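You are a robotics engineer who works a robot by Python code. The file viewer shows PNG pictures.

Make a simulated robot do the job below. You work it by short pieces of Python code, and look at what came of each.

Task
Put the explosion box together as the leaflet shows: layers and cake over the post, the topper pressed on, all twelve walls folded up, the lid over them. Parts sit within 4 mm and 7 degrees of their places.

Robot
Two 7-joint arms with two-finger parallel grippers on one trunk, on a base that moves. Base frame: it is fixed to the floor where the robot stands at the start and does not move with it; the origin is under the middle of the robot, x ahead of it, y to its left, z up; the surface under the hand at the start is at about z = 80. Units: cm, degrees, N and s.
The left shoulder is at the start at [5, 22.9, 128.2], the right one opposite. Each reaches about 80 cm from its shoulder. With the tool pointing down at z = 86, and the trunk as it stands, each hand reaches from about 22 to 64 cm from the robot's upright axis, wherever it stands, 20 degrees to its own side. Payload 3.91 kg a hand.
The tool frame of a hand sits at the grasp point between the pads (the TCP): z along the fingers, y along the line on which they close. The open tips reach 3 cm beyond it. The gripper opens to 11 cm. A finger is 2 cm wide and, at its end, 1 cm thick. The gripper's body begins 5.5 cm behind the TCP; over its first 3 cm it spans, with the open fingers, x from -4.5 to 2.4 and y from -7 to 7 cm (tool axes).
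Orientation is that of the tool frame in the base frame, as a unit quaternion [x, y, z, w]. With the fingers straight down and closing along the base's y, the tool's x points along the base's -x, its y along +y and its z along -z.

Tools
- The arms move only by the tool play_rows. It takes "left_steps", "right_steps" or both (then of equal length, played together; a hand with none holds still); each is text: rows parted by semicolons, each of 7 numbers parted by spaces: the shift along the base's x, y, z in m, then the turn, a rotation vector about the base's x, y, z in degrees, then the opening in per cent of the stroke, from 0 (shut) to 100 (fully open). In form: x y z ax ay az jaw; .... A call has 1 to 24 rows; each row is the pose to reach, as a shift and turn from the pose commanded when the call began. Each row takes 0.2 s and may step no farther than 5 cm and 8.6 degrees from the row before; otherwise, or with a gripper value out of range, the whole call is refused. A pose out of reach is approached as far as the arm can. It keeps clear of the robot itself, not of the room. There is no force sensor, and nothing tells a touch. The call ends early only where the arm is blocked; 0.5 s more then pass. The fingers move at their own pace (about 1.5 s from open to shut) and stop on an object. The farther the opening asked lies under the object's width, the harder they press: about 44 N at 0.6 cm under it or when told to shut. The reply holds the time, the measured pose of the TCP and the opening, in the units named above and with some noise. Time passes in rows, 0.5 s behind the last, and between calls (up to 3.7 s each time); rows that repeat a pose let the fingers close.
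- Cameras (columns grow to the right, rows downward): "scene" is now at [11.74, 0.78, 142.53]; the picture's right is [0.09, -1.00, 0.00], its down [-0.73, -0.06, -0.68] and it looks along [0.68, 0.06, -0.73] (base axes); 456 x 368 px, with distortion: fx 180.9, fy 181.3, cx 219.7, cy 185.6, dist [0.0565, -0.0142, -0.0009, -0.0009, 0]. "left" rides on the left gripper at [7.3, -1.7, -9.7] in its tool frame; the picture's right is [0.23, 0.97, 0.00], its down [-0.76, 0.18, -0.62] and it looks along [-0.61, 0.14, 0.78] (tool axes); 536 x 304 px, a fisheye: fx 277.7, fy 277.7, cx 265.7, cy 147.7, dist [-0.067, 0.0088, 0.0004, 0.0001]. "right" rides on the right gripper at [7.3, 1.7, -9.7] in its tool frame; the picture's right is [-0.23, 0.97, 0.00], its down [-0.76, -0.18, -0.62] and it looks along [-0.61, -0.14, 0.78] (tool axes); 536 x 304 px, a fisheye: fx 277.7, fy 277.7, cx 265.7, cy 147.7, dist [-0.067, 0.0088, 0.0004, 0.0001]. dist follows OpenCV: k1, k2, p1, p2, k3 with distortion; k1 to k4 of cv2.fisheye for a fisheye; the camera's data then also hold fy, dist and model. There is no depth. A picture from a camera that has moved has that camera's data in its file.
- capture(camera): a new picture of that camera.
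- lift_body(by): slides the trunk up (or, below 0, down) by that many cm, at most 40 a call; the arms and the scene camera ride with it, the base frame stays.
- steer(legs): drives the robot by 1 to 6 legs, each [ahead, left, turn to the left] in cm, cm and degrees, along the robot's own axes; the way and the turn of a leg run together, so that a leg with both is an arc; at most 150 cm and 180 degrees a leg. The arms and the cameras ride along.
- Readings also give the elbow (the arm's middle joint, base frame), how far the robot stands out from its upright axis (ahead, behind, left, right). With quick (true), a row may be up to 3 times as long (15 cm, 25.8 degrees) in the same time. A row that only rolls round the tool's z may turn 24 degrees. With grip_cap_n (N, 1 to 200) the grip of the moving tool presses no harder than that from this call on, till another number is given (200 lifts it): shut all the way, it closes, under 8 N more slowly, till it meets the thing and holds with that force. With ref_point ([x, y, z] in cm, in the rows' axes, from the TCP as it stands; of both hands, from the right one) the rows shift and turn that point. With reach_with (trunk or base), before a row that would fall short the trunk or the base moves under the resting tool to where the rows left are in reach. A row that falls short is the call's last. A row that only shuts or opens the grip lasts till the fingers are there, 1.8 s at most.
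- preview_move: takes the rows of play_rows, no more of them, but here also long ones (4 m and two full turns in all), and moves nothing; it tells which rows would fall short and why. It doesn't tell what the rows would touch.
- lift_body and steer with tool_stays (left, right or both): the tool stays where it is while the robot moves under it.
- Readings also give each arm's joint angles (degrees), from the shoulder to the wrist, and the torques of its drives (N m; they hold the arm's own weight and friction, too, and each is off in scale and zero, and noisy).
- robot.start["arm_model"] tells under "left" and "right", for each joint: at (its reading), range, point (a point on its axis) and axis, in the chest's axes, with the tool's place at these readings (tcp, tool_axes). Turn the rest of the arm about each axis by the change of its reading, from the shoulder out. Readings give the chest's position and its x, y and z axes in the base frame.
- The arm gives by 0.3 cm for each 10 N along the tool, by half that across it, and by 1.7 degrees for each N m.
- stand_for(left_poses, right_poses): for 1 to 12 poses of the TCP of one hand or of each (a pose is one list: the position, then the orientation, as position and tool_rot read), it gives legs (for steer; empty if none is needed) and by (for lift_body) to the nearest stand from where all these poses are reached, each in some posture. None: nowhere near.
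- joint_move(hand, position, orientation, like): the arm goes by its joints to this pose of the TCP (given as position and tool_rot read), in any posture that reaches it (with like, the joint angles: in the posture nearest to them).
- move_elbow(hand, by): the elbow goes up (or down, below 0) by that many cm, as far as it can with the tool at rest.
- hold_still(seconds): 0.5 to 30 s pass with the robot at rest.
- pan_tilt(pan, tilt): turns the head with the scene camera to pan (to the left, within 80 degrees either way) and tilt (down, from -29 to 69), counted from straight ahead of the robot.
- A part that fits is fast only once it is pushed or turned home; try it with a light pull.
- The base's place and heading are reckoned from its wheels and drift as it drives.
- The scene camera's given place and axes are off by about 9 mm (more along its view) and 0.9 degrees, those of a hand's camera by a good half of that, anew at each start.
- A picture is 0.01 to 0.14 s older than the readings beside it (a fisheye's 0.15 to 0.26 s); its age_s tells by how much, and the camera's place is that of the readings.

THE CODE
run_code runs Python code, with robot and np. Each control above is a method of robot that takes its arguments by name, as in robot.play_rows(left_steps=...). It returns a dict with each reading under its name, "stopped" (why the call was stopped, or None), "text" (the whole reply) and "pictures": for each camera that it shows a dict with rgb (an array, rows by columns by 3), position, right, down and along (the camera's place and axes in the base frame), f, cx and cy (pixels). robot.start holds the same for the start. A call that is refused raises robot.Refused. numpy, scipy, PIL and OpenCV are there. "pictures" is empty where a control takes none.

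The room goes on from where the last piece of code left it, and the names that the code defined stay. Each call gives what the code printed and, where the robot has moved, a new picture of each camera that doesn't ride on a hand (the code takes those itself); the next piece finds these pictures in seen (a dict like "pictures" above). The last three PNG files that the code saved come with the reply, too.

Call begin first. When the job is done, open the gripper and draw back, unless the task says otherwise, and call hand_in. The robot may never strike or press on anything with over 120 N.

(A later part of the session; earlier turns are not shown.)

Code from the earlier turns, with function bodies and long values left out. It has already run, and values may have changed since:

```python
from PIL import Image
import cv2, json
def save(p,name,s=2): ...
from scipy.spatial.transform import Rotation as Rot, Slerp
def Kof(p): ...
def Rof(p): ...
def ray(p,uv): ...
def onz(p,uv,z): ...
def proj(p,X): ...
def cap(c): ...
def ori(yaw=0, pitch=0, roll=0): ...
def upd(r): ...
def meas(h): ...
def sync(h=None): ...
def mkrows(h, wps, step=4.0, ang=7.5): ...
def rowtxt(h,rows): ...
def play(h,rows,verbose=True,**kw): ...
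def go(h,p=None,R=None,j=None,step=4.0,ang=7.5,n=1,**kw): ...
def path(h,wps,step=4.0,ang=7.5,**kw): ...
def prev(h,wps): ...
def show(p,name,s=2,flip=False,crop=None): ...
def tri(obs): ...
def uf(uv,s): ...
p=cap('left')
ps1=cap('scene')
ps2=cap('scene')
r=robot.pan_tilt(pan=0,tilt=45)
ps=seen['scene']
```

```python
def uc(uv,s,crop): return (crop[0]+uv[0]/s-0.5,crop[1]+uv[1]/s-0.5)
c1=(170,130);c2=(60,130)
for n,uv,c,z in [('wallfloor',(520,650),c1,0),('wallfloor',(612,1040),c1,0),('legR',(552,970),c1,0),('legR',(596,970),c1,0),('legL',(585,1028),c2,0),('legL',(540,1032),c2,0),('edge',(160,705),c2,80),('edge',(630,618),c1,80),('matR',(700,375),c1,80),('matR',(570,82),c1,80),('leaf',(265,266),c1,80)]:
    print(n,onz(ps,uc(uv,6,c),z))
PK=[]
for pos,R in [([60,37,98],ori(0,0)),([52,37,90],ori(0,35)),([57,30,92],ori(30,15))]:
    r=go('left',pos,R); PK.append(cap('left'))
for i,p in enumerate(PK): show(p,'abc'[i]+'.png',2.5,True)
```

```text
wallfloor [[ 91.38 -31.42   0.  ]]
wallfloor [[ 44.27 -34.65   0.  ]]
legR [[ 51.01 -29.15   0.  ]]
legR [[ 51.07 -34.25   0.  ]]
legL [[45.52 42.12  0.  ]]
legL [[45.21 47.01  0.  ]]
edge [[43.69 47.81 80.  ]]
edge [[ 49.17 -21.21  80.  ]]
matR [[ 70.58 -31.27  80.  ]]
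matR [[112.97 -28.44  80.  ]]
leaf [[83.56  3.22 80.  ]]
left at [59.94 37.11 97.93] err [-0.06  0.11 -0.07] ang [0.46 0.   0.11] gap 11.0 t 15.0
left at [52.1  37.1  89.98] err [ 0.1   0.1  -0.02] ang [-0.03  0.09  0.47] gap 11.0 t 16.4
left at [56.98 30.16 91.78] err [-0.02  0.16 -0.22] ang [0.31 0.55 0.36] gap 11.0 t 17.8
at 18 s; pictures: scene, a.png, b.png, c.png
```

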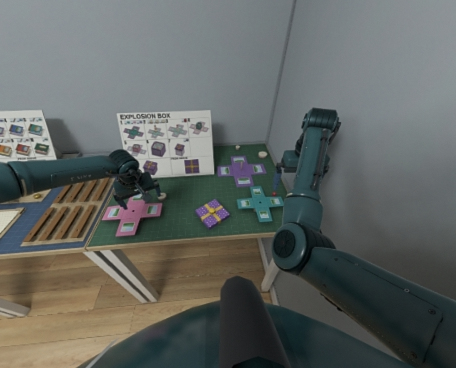

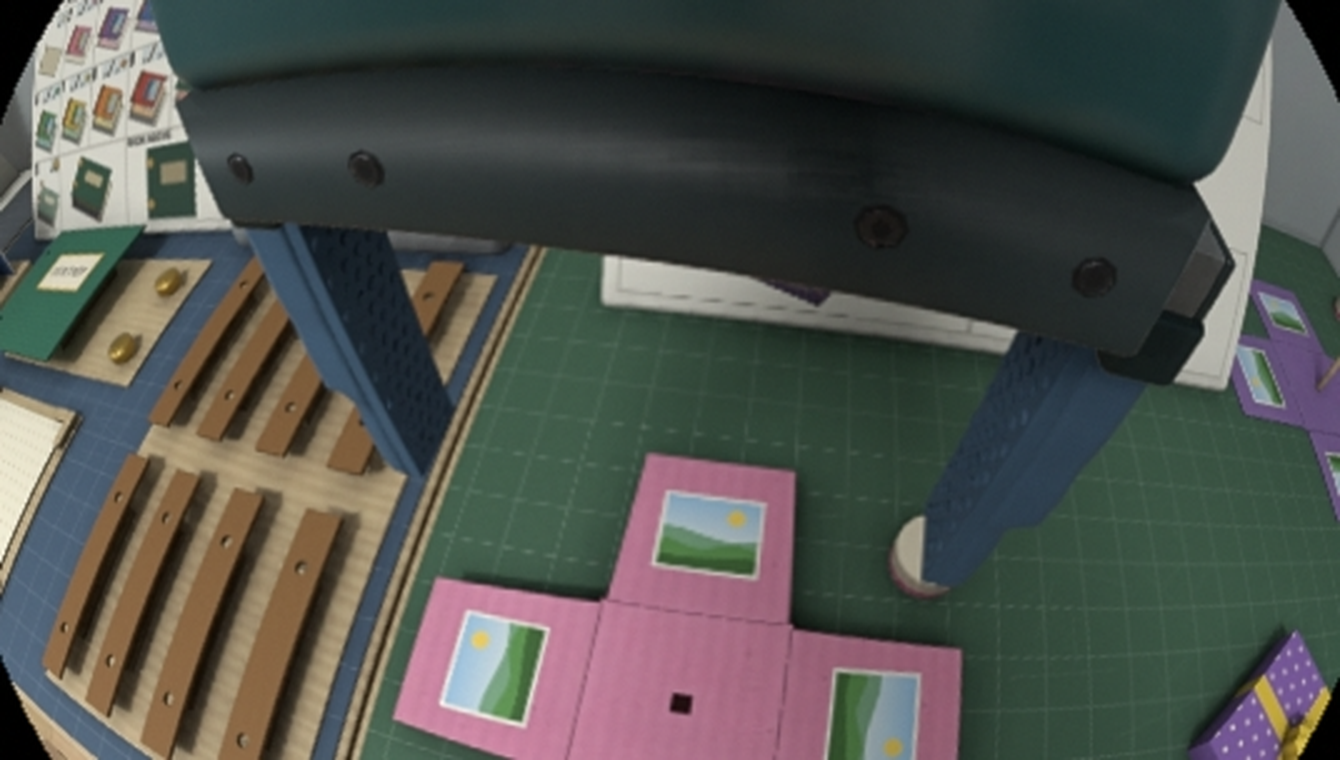

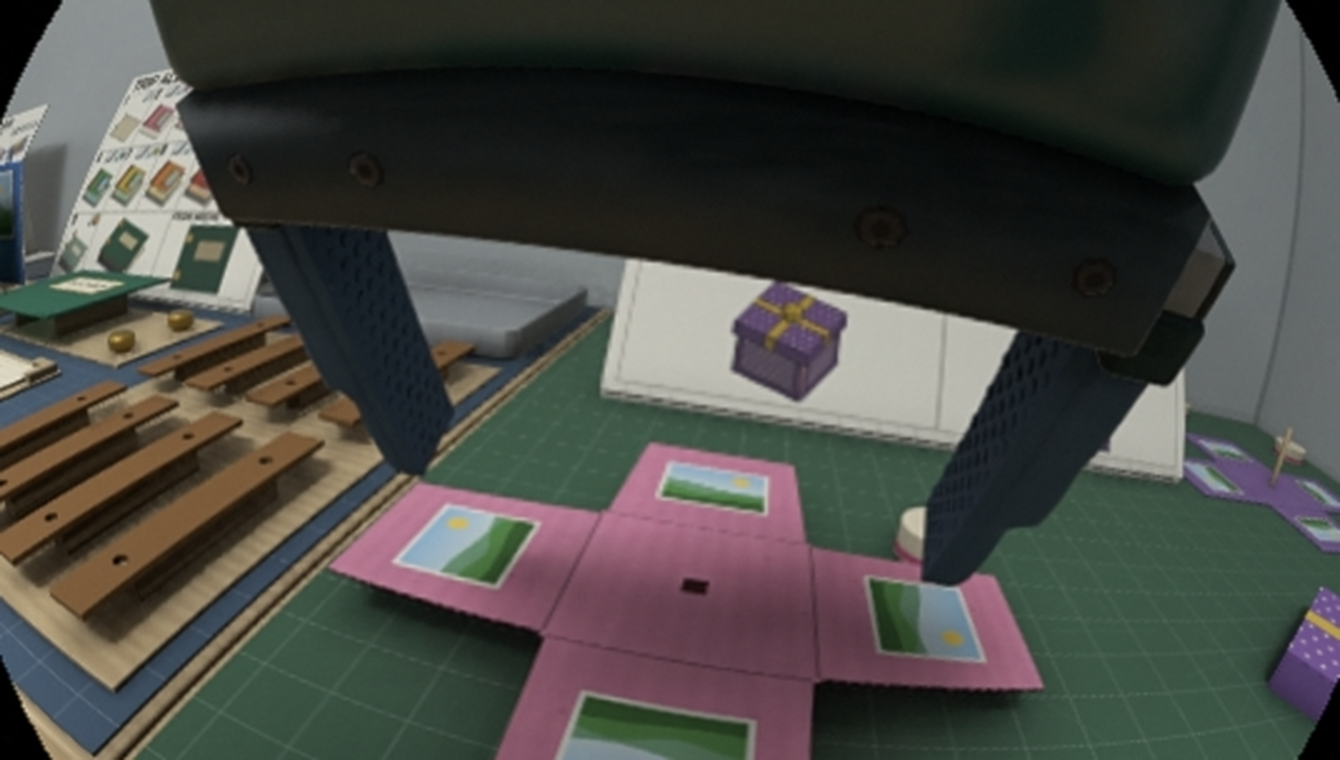

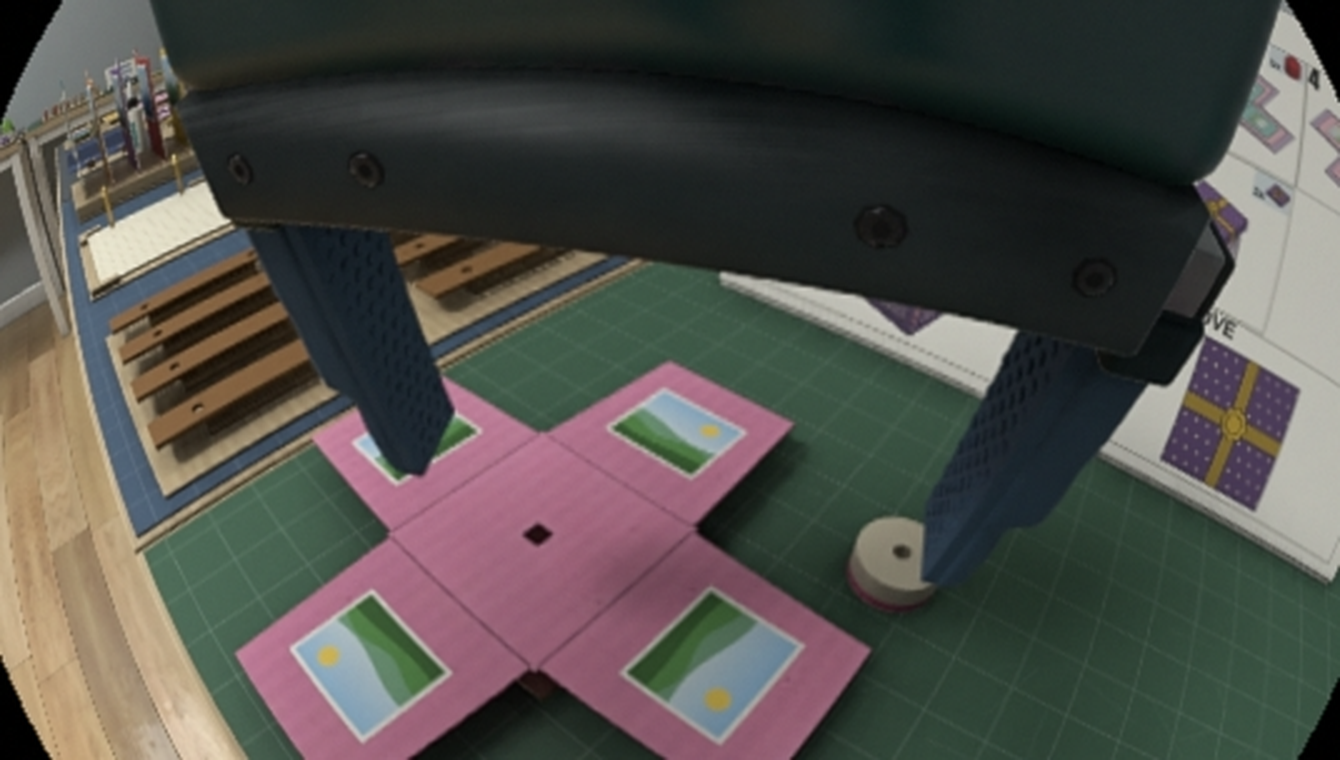

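```python
for pos,R in [([62,33,100],ori(-35,0)),([62,38,96],ori(45,0)),([60,41,98],ori(90,0)),([57,40,96],ori(135,0)),([55,36,99],ori(180,0))]:
    r=go('left',pos,R)
    if r.get('bad'): break
    PK.append(cap('left'))
show(PK[-1],'a.png',2.5,True)
r=go('left',[50,30,100],ori(195,20))
pb=cap('left'); show(pb,'b.png',2.5,True)
print(r['text'])
```

```text
!! None err [-1.54 -0.94 -2.85] [ 0.13 -5.72 21.53]
time_s: 19.3
left_position: [60.46, 32.06, 97.15]
left_tool_rot: [0.117, 0.992, 0.016, 0.047]
left_finger_gap: 11.0
left_joint angles: [81.7, 36.4, -99.3, 56.3, -90.9, 69.9, -172.3]
left_joint torques: [16.52, 0.19, 5.51, -0.03, -0.07, 0.08, 0.08]
left_elbow: [30.99, 39.97, 124.04]
left hand out of reach, approached as far as the arm can: row 7 (row 7: joint 7 at its end (1 is at the shoulder); short by 1.1 cm and 7.0 degrees)
right_position: [54.27, -22.74, 101.36]
right_tool_rot: [0.0, 1.0, 0.0, 0.001]
right_finger_gap: 11.0
right_joint angles: [46.9, -19.1, 25.4, 78.3, -34.6, -114.9, -21.3]
!! None err [10.39  2.03 -2.72] [ 20.52  -3.32 150.84]
time_s: 19.9
left_position: [60.39, 32.03, 97.28]
left_tool_rot: [0.117, 0.992, 0.018, 0.046]
left_finger_gap: 11.0
left_joint angles: [82.4, 36.2, -101.7, 56.4, -89.5, 68.5, -172.0]
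left_joint torques: [16.39, -0.31, 5.99, -0.03, 0.02, 0.27, 0.06]
left_elbow: [30.82, 39.58, 124.67]
left hand out of reach, approached as far as the arm can: row 1 (row 1: joint 7 at its end (1 is at the shoulder); short by 0.4 cm and 7.0 degrees)
right_position: [54.23, -22.69, 101.4]
right_tool_rot: [0.0, 1.0, 0.0, 0.001]
right_finger_gap: 11.0
right_joint angles: [46.5, -19.1, 25.5, 78.0, -34.4, -114.3, -21.2]
time_s: 19.9
left_position: [60.39, 32.03, 97.28]
left_tool_rot: [0.117, 0.992, 0.018, 0.046]
left_finger_gap: 11.0
left_joint angles: [82.4, 36.2, -101.7, 56.4, -89.5, 68.5, -172.0]
left_joint torques: [16.39, -0.31, 5.99, -0.03, 0.02, 0.27, 0.06]
left_elbow: [30.82, 39.58, 124.67]
left hand out of reach, approached as far as the arm can: row 1 (row 1: joint 7 at its end (1 is at the shoulder); short by 0.4 cm and 7.0 degrees)
right_position: [54.23, -22.69, 101.4]
right_tool_rot: [0.0, 1.0, 0.0, 0.001]
right_finger_gap: 11.0
right_joint angles: [46.5, -19.1, 25.5, 78.0, -34.4, -114.3, -21.2]
right_joint torques: [14.09, -1.12, -2.94, 4.4, 0.03, -0.16, 0.0]
right_elbow: [27.93, -13.57, 109.57]
left joints allow a turn about the tool's z of: [0.0, -340.0]
trunk travel left (down, up): [-50.2, 0.1]
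robot x, y, heading: [0.17, -0.33, 0.1]
stands out: [64.5, 29.5, 45.9, 29.7]
chest position: [-0.1, -0.05, 128.59]
chest axes: [[1.0, 0.0, 0.0], [0.0, 1.0, 0.0], [0.0, 0.0, 1.0]]
head pan, tilt: [0.0, 44.9]
at 20 s; pictures: scene, a.png, b.png
```

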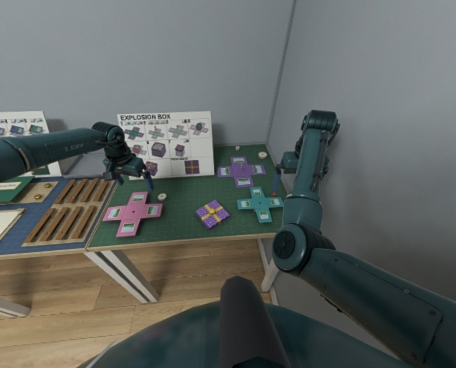

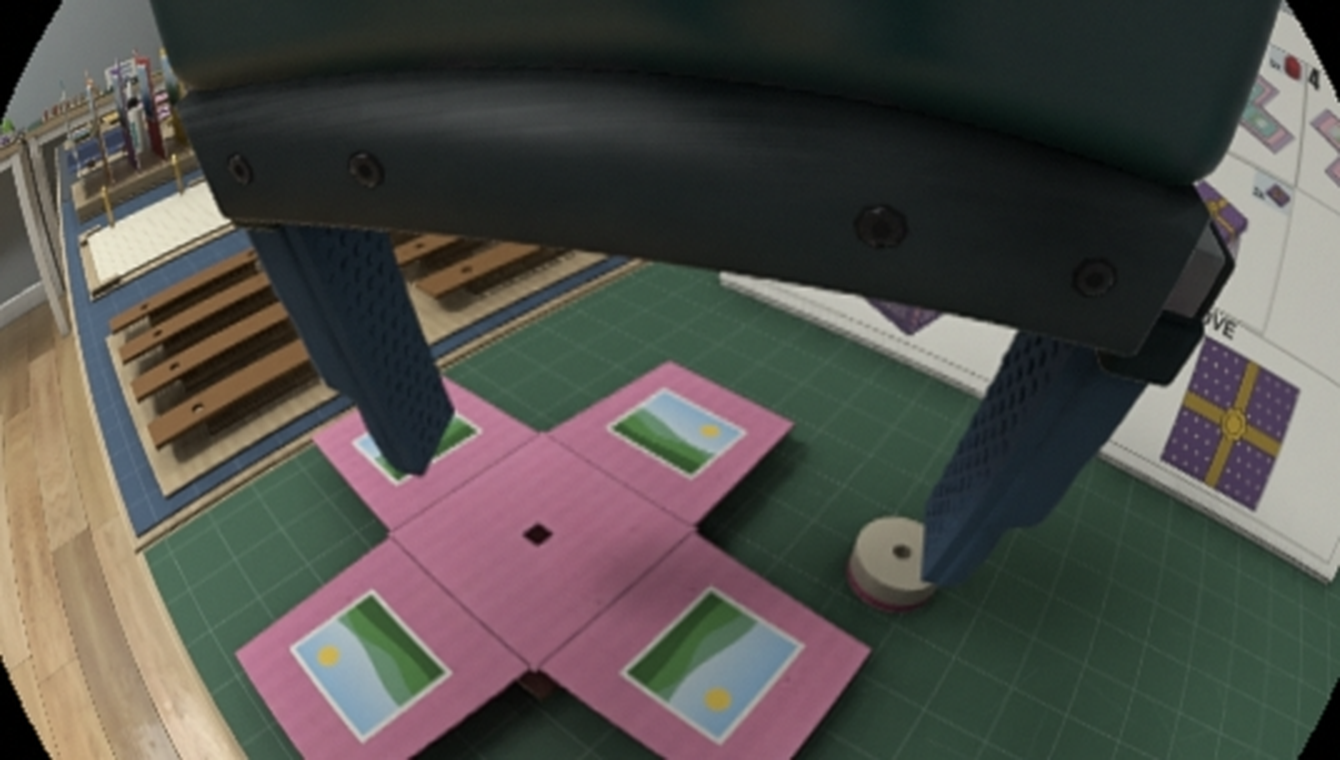

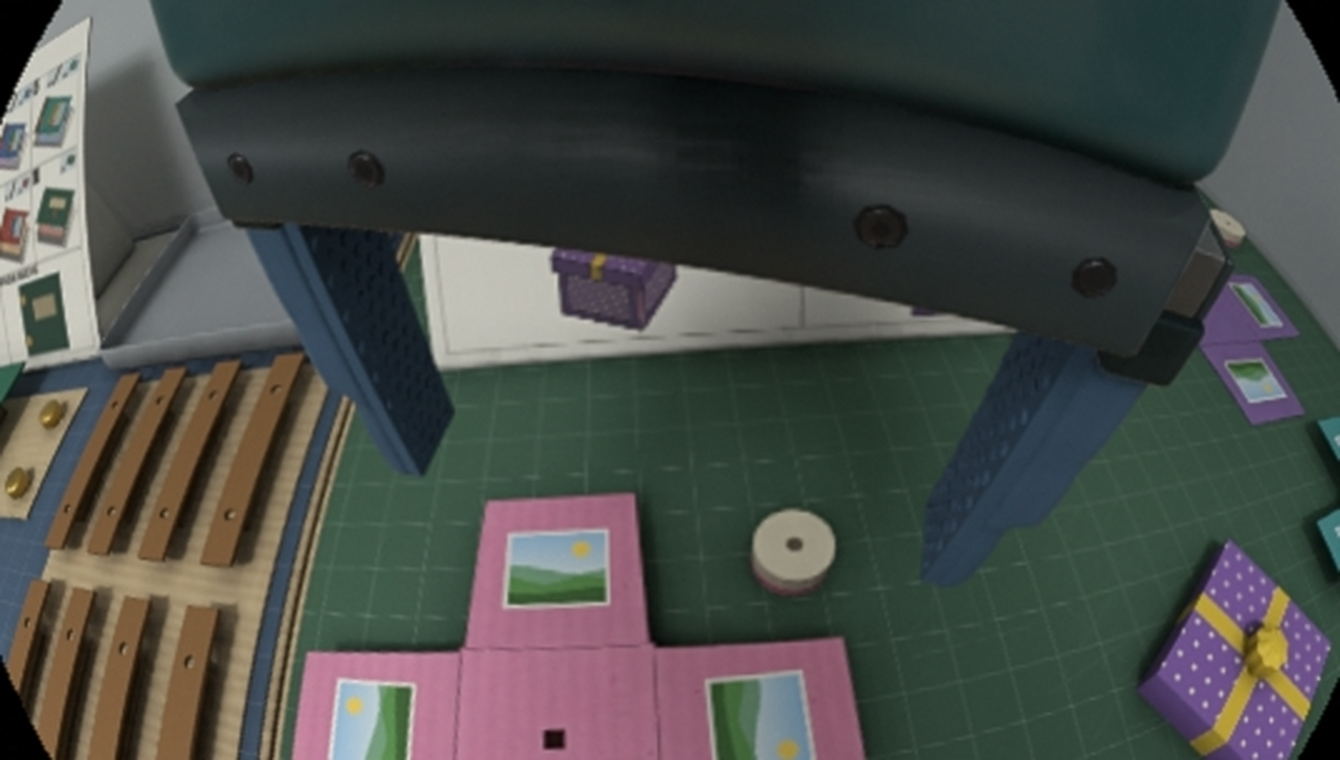

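```python
PK.append(pb)
class Bad(Exception): pass
_play=play
def play(h,rows,verbose=True,ok=False,**kw):
    r=_play(h,rows,verbose,**kw)
    if r.get('bad') and not ok: raise Bad()
    return r
for pos,R in [([61,38,97],ori(45,0)),([59,41,98],ori(90,0)),([56,40,96],ori(135,0)),([54,36,99],ori(180,0))]:
    r=go('left',pos,R)
    PK.append(cap('left'))
show(PK[-1],'a.png',2.5,True)
r=go('left',[48,30,100],ori(200,20))
pb=cap('left'); show(pb,'b.png',2.5,True)
print(r['text'])
```

```text
left at [61.06 38.21 97.  ] err [0.06 0.21 0.  ] ang [-0.59 -0.37  0.18] gap 11.0 t 22.0
left at [58.87 41.21 98.06] err [-0.13  0.21  0.06] ang [-0.08 -0.57  0.16] gap 11.0 t 23.6
left at [56.01 40.17 95.9 ] err [ 0.01  0.17 -0.1 ] ang [-0.01 -0.62  0.08] gap 11.0 t 25.2
left at [54.04 36.12 99.06] err [0.04 0.12 0.06] ang [ 0.34 -0.34 -0.  ] gap 11.0 t 27.0
left at [48.06 30.25 99.89] err [ 0.06  0.25 -0.11] ang [ 0.61 -0.01  0.01] gap 11.0 t 28.2
time_s: 28.2
left_position: [48.06, 30.25, 99.89]
left_tool_rot: [0.97, 0.172, -0.17, 0.025]
left_finger_gap: 11.0
left_joint angles: [87.9, 45.9, -106.6, 74.0, -72.0, 86.3, 45.2]
left_joint torques: [13.84, -1.55, 6.44, -0.47, 0.37, 0.54, -0.01]
left_elbow: [27.82, 43.64, 126.75]
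right_position: [54.19, -22.61, 101.29]
right_tool_rot: [0.0, 1.0, 0.0, 0.001]
right_finger_gap: 11.0
right_joint angles: [46.8, -19.1, 25.4, 78.2, -34.5, -114.8, -21.3]
right_joint torques: [14.36, -0.88, -2.75, 4.37, 0.09, -0.04, 0.02]
right_elbow: [27.98, -13.69, 109.36]
left joints allow a turn about the tool's z of: [210.0, -130.0]
trunk travel left (down, up): [-50.2, 0.1]
robot x, y, heading: [0.17, -0.33, 0.1]
stands out: [60.1, 29.5, 50.5, 29.7]
chest position: [-0.03, 0.11, 128.19]
chest axes: [[1.0, 0.0, 0.0], [0.0, 1.0, -0.0001], [0.0, 0.0001, 1.0]]
head pan, tilt: [0.0, 44.9]
at 28 s; pictures: scene, a.png, b.png
```

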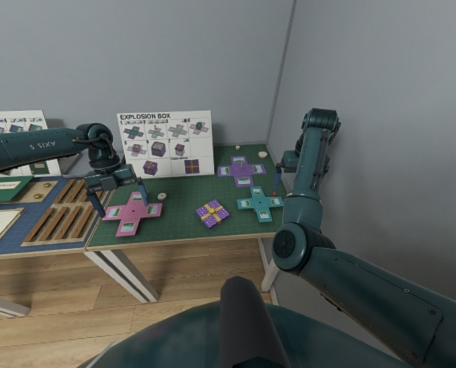

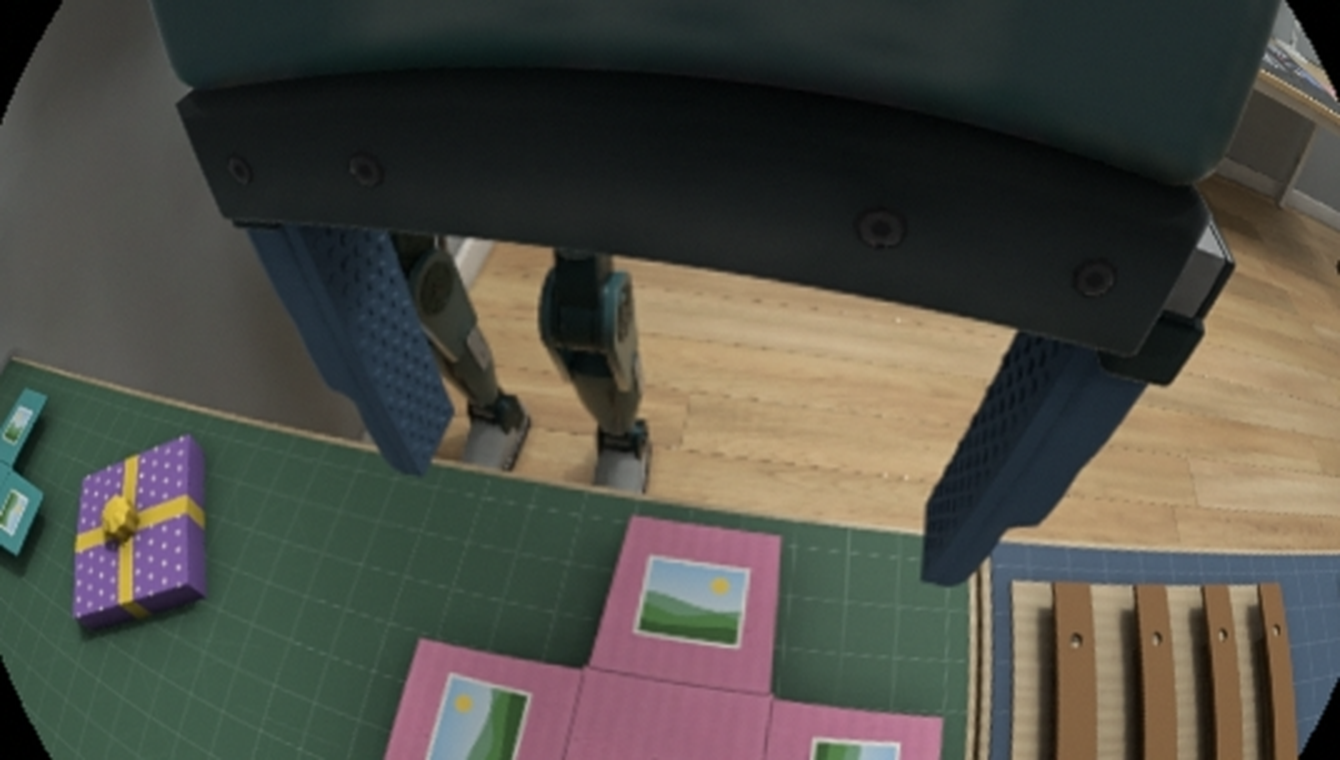

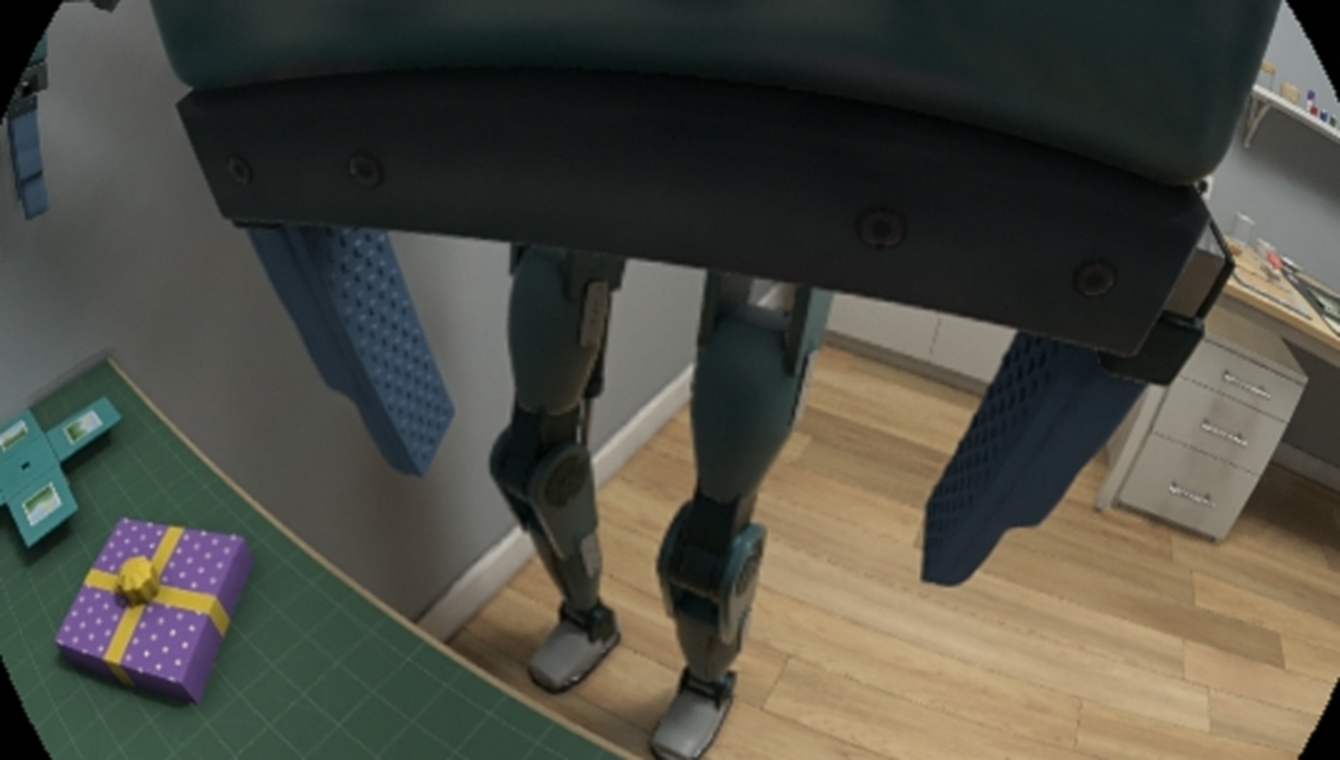

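```python
r=go('left',[44,28,106],ori(205,55))
pb2=cap('left'); show(pb2,'a.png',2.5,True)
def ortho(p,cx,cy,z,half=14,res=0.05):
    n=int(2*half/res)
    g=(np.arange(n)-n/2+0.5)*res
    X,Y=np.meshgrid(cx-g,cy-g,indexing='ij')   # up = +x, left = +y
    P=np.c_[X.ravel(),Y.ravel(),np.full(n*n,z)]
    uv=proj(p,P).astype(np.float32)
    return cv2.remap(p['rgb'],uv[:,0].reshape(n,n),uv[:,1].reshape(n,n),cv2.INTER_CUBIC)
ims=[ortho(p,59,37,82,16,0.08) for p in PK]
print(len(ims))
Image.fromarray(np.vstack([np.hstack(ims[:4]),np.hstack(ims[4:8])])).save('b.png')
```

```text
left at [ 44.17  28.14 105.94] err [ 0.17  0.14 -0.06] ang [-0.08 -0.16 -0.46] gap 11.0 t 29.5
8
at 30 s; pictures: scene, a.png, b.png
```

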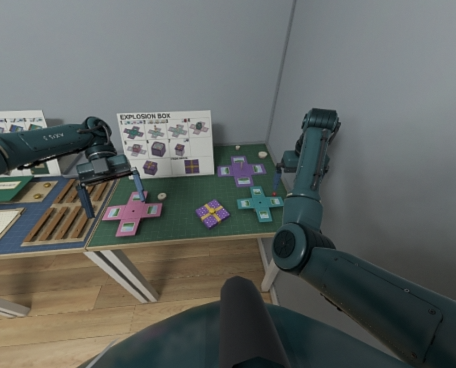

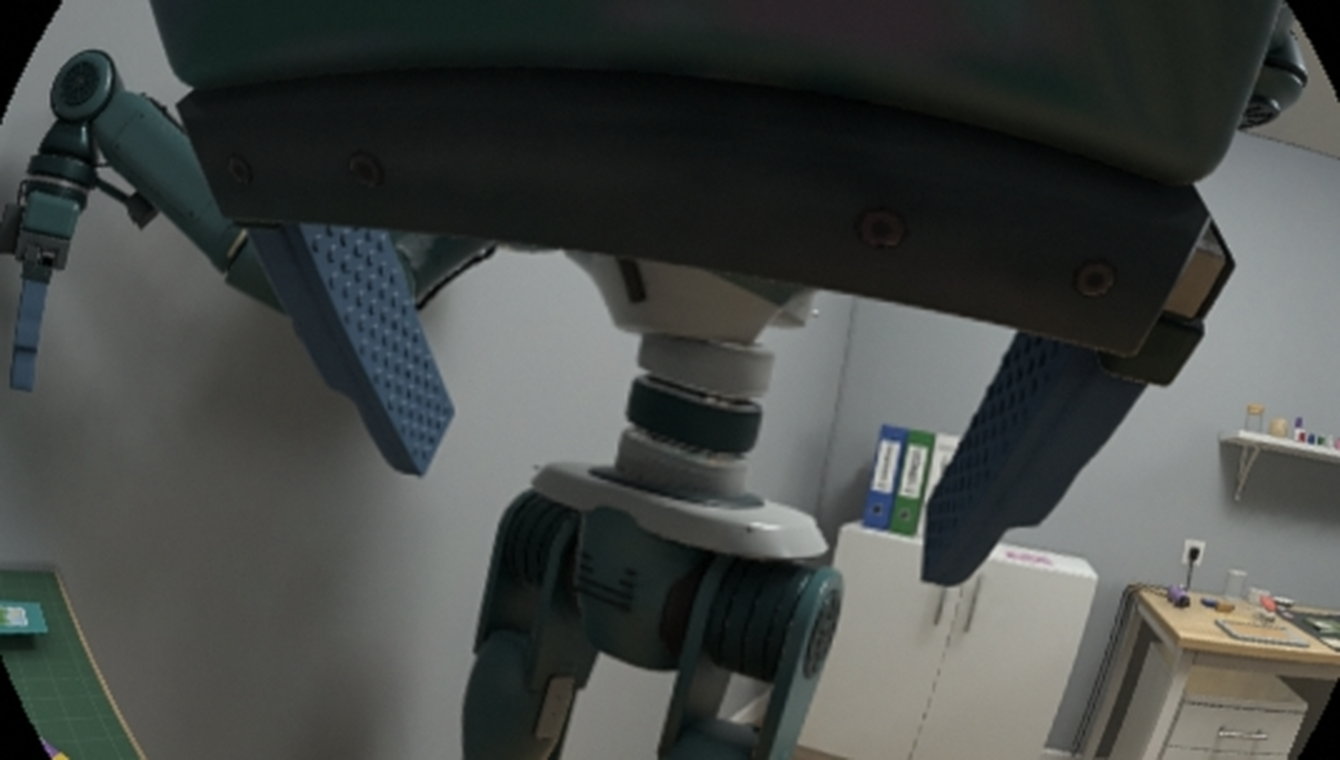

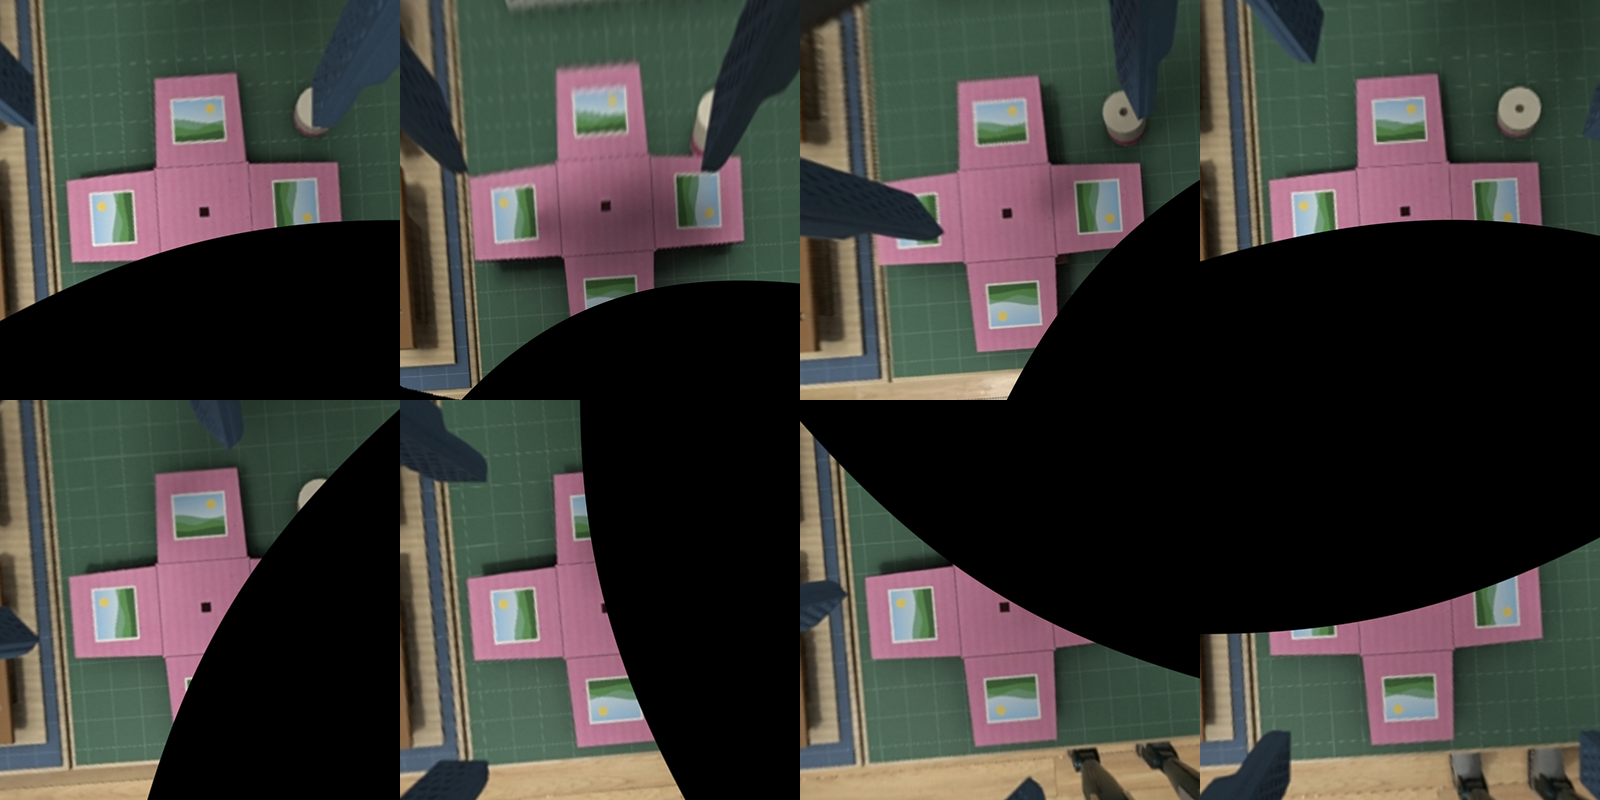

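```python
from scipy.optimize import least_squares
def patch(p,X,half=0.9,res=0.04):
    return ortho(p,X[0],X[1],X[2],half,res)
def subpix(m):
    i,j=np.unravel_index(np.argmax(m),m.shape)
    if i in(0,m.shape[0]-1) or j in (0,m.shape[1]-1): return None
    di=0.5*(m[i-1,j]-m[i+1,j])/(m[i-1,j]-2*m[i,j]+m[i+1,j]); dj=0.5*(m[i,j-1]-m[i,j+1])/(m[i,j-1]-2*m[i,j]+m[i,j+1])
    return i+di,j+dj,m[i,j]
def match(pa,X,pb,half=0.7,search=1.0,res=0.04,thr=0.85):
    a=patch(pa,X,half,res); b=patch(pb,X,half+search,res)
    if (a.sum(2)==0).any(): return None
    m=cv2.matchTemplate(b,a,cv2.TM_CCOEFF_NORMED); s=subpix(m)
    if s is None or s[2]<thr: return None
    c=(m.shape[0]-1)/2
    Y=np.array([X[0]-(s[0]-c)*res,X[1]-(s[1]-c)*res,X[2]])
    if (patch(pb,Y,half,res).sum(2)==0).any(): return None
    return proj(pb,Y)[0]
def o2w(u,v,cx,cy,z,half,res): return np.array([cx+half-(v+0.5)*res,cy+half-(u+0.5)*res,z])
ref=PK[2]
im=ortho(ref,59,37,82,16,0.04); g=cv2.cvtColor(im,cv2.COLOR_RGB2GRAY)
hsv=cv2.cvtColor(im,cv2.COLOR_RGB2HSV)
pink=((im[...,0].astype(int)-im[...,1])>35)&((im[...,2].astype(int)-im[...,1])>15)
cn,_=cv2.findContours(pink.astype(np.uint8),cv2.RETR_EXTERNAL,cv2.CHAIN_APPROX_NONE)
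mask=np.zeros_like(g); cv2.drawContours(mask,[max(cn,key=cv2.contourArea)],-1,255,-1)
def feats(ref,c,z,half,maskf=None,n=40):
    im=ortho(ref,c[0],c[1],z,half,0.04); g=cv2.cvtColor(im,cv2.COLOR_RGB2GRAY)
    pts=cv2.goodFeaturesToTrack(g,n,0.03,20,mask=maskf(im),blockSize=9)
    return [o2w(u,v,c[0],c[1],z,half,0.04) for u,v in pts.reshape(-1,2)]
def pinkmask(im):
    pink=((im[...,0].astype(int)-im[...,1])>35)&((im[...,2].astype(int)-im[...,1])>15)
    cn,_=cv2.findContours(pink.astype(np.uint8),cv2.RETR_EXTERNAL,cv2.CHAIN_APPROX_NONE)
    mask=np.zeros(im.shape[:2],np.uint8); cv2.drawContours(mask,[max(cn,key=cv2.contourArea)],-1,255,-1)
    return cv2.erode(mask,np.ones((21,21),np.uint8))
tracks=[]
for ri in [2,0,6,4]:
    for X in feats(PK[ri],(59,37),82,16,pinkmask,25):
        t={ri:proj(PK[ri],X)[0]}
        for k,pp in enumerate(PK):
            if k==ri: continue
            uv=match(PK[ri],X,pp)
            if uv is not None: t[k]=uv
        if len(t)>=3: tracks.append((X,t))
print(len(tracks),[sum(k in t for _,t in tracks) for k in range(len(PK))])
def corr(p,c,e=None):
    q=dict(p); R=Rof(p); pos=p['position']+R@c[:3]; R=R@Rot.from_rotvec(np.radians(c[3:6])).as_matrix()
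    if e is not None:
        pos=pos+e[:3]; R=Rot.from_rotvec(np.radians(e[3:6])).as_matrix()@R
    q['position']=pos; q['right'],q['down'],q['along']=R.T; return q
def BA(P,tracks,sp=0.04,sa=0.08,c0=np.zeros(6),prior=(0.5,0.5)):
    n=len(P); X0=np.array([t[0] for t in tracks])
    idx=[[i for i,t in enumerate(tracks) if k in t[1]] for k in range(n)]
    uv=[np.array([tracks[i][1][k] for i in idx[k]]).reshape(-1,2) for k in range(n)]
    def f(x):
        c=x[:6]; E=x[6:6+6*n].reshape(n,6); X=x[6+6*n:].reshape(-1,3); r=[(c[:3]-c0[:3])/prior[0],(c[3:]-c0[3:])/prior[1],(E[:,:3]/sp).ravel(),(E[:,3:]/sa).ravel()]
        for k in range(n):
            if idx[k]: r.append(((proj(corr(P[k],c,E[k]),X[idx[k]])-uv[k])/0.25).ravel())
        return np.concatenate(r)
    s=least_squares(f,np.r_[c0,np.zeros(6*n),X0.ravel()],loss='soft_l1',max_nfev=40)
    cov=np.linalg.pinv(s.jac.T@s.jac)
    print('c',s.x[:6],'sd',np.sqrt(np.diag(cov)[:6]),'med res px',np.median(np.abs(s.fun[6+6*n:]))*0.25)
    return s.x[:6],s.x[6:6+6*n].reshape(n,6),s.x[6+6*n:].reshape(-1,3)
cL,E,X=BA(PK,tracks)
print(E); print(np.percentile(X[:,2],[10,50,90]))
```

```text
59 [47, 54, 46, 38, 44, 35, 30, 15]
c [-0.1   0.34 -0.31 -0.18  0.12  0.29] sd [0.08 0.16 0.2  0.16 0.25 0.2 ] med res px 0.04296851950323344
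[[ 0.04 -0.02  0.02 -0.05 -0.05  0.22]
 [-0.03  0.    0.   -0.    0.45  0.39]
 [ 0.06  0.08 -0.09  0.02 -0.47 -0.2 ]
 [-0.01 -0.    0.14 -0.02 -0.1   0.36]
 [-0.05 -0.03  0.08  0.03  0.36 -0.15]
 [-0.02  0.01 -0.1  -0.01  0.02 -0.85]
 [ 0.02 -0.02 -0.11 -0.11 -0.04 -0.66]
 [-0.    0.02  0.01  0.11  0.02  0.13]]
[82.14 82.22 82.32]
at 30 s; pictures: none, as the robot has not moved
```

```python
r=go('left',[52,36,98],ori(120,0))
r=go('left',[58,36,96],ori(45,10))
T=[]
for i in range(5):
    p=cap('left'); T.append(p)
    r=upd(robot.hold_still(seconds=0.5)); print(r['time_s'],p['position'],p['along']*100,p['right']*100,p['age_s'],r['left_position'],r['left_tool_rot'],r['chest position'],r['left_joint angles'])
Xh=np.array([58,36.5,82.2])
for p in T[1:]:
    print(match(T[0],Xh,p)-proj(T[0],Xh)[0])
print(robot.capture(camera='left').keys())
```

```text
left at [51.86 36.13 97.99] err [-0.14  0.13 -0.01] ang [ 0.28 -0.43 -0.26] gap 11.0 t 32.7
left at [57.93 36.06 95.84] err [-0.07  0.06 -0.16] ang [-0.05 -0.2  -0.39] gap 11.0 t 35.4
35.9 [ 52.82  28.56 104.34] [ 42.15  61.6  -66.55] [-84.54  53.23  -4.28] 0.187 [57.9, 36.05, 95.87] [-0.38, 0.921, 0.031, 0.081] [-0.01, -0.01, 128.12] [83.5, 43.4, -105.2, 66.0, -96.2, 66.3, -108.9]
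36.4 [ 52.76  28.53 104.38] [ 42.25  61.54 -66.54] [-84.53  53.24  -4.44] 0.198 [57.9, 36.06, 95.88] [-0.38, 0.921, 0.031, 0.081] [-0.01, -0.01, 128.12] [83.5, 43.5, -105.2, 66.0, -96.2, 66.3, -108.9]
36.9 [ 52.77  28.54 104.38] [ 42.22  61.57 -66.53] [-84.56  53.19  -4.44] 0.176 [57.9, 36.07, 95.88] [-0.381, 0.921, 0.03, 0.083] [-0.01, -0.01, 128.12] [83.5, 43.5, -105.2, 66.0, -96.2, 66.3, -108.9]
37.4 [ 52.77  28.55 104.38] [ 42.21  61.57 -66.53] [-84.57  53.18  -4.44] 0.187 [57.9, 36.06, 95.87] [-0.38, 0.921, 0.032, 0.083] [-0.01, -0.01, 128.12] [83.5, 43.5, -105.2, 66.0, -96.2, 66.3, -108.9]
37.9 [ 52.77  28.54 104.38] [ 42.21  61.57 -66.53] [-84.57  53.18  -4.44] 0.198 [57.9, 36.06, 95.87] [-0.38, 0.921, 0.032, 0.083] [-0.01, -0.01, 128.12] [83.5, 43.5, -105.2, 66.0, -96.2, 66.3, -108.9]
[ 0.   -0.21]
[-0.08 -0.37]
[-0.11 -0.41]
[-0.07 -0.36]
dict_keys(['stopped', 'text', 'taken', 'pictures'])
at 38 s; pictures: scene
```

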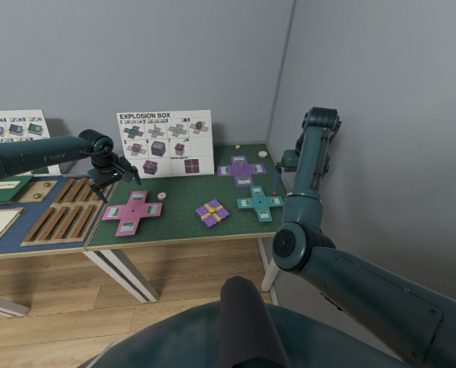

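```python
from PIL import ImageDraw
def toolcam(h):
    sg=1 if h=='left' else -1
    p,R=meas(h); c=cap(h)
    q=dict(c); q['position']=R.inv().apply(c['position']-p)
    for k in('right','down','along'): q[k]=R.inv().apply(c[k])
    return q
tc=toolcam('left'); print(tc['position'],tc['right']*100,tc['down']*100,tc['along']*100)
def overlay(p,segs,name,s=4,crop=None,flip=True,cols=None):
    a=p['rgb']; c=crop or (0,0,a.shape[1],a.shape[0]); a=a[c[1]:c[3],c[0]:c[2]]
    im=Image.fromarray(a).resize((int(a.shape[1]*s),int(a.shape[0]*s)),Image.LANCZOS); d=ImageDraw.Draw(im)
    for i,sg in enumerate(segs):
        col=(cols[i] if cols else 'red')
        sg=np.array(sg,float).reshape(-1,3)
        if len(sg)==1:
            u=(proj(p,sg)[0]-c[:2]+0.5)*s; d.line([u[0]-6,u[1],u[0]+6,u[1]],fill=col); d.line([u[0],u[1]-6,u[0],u[1]+6],fill=col); continue
        P=np.vstack([np.linspace(sg[k],sg[k+1],8) for k in range(len(sg)-1)])
        u=(proj(p,P)-c[:2]+0.5)*s; d.line([tuple(x) for x in u],fill=col)
    if flip: im=im.rotate(180)
    if name: im.save(name)
    return im
def fsegs(gap):
    o=[]
    for s in(1,-1):
        y=s*gap/2; y2=s*(gap/2+1)
        o.append([[1,y,-3],[1,y,3],[-1,y,3],[-1,y,-3]]); o.append([[1,y,3],[1,y2,3],[1,y2,0]])
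    return o
overlay(tc,fsegs(11),'a.png',3,crop=(40,30,480,250))
r=go('left',j=0); r=go('left',j=0)
tc0=toolcam('left'); overlay(tc0,fsegs(0),'b.png',6,crop=(170,60,370,240))
overlay(corr(tc0,cL),fsegs(0),'c.png',6,crop=(170,60,370,240))
```

```text
[ 7.29 -1.75 -9.95] [22.85 97.35 -0.01] [-76.34  17.92 -62.07] [-60.42  14.19  78.41]
left at [57.9  36.06 95.87] err [-0.1   0.06 -0.13] ang [-0.03 -0.31 -0.18] gap 0.01 t 39.5
left at [57.9  36.06 95.87] err [-0.1   0.06 -0.13] ang [-0.03 -0.31 -0.18] gap 0.01 t 39.8
at 40 s; pictures: scene, a.png, b.png, c.png
```

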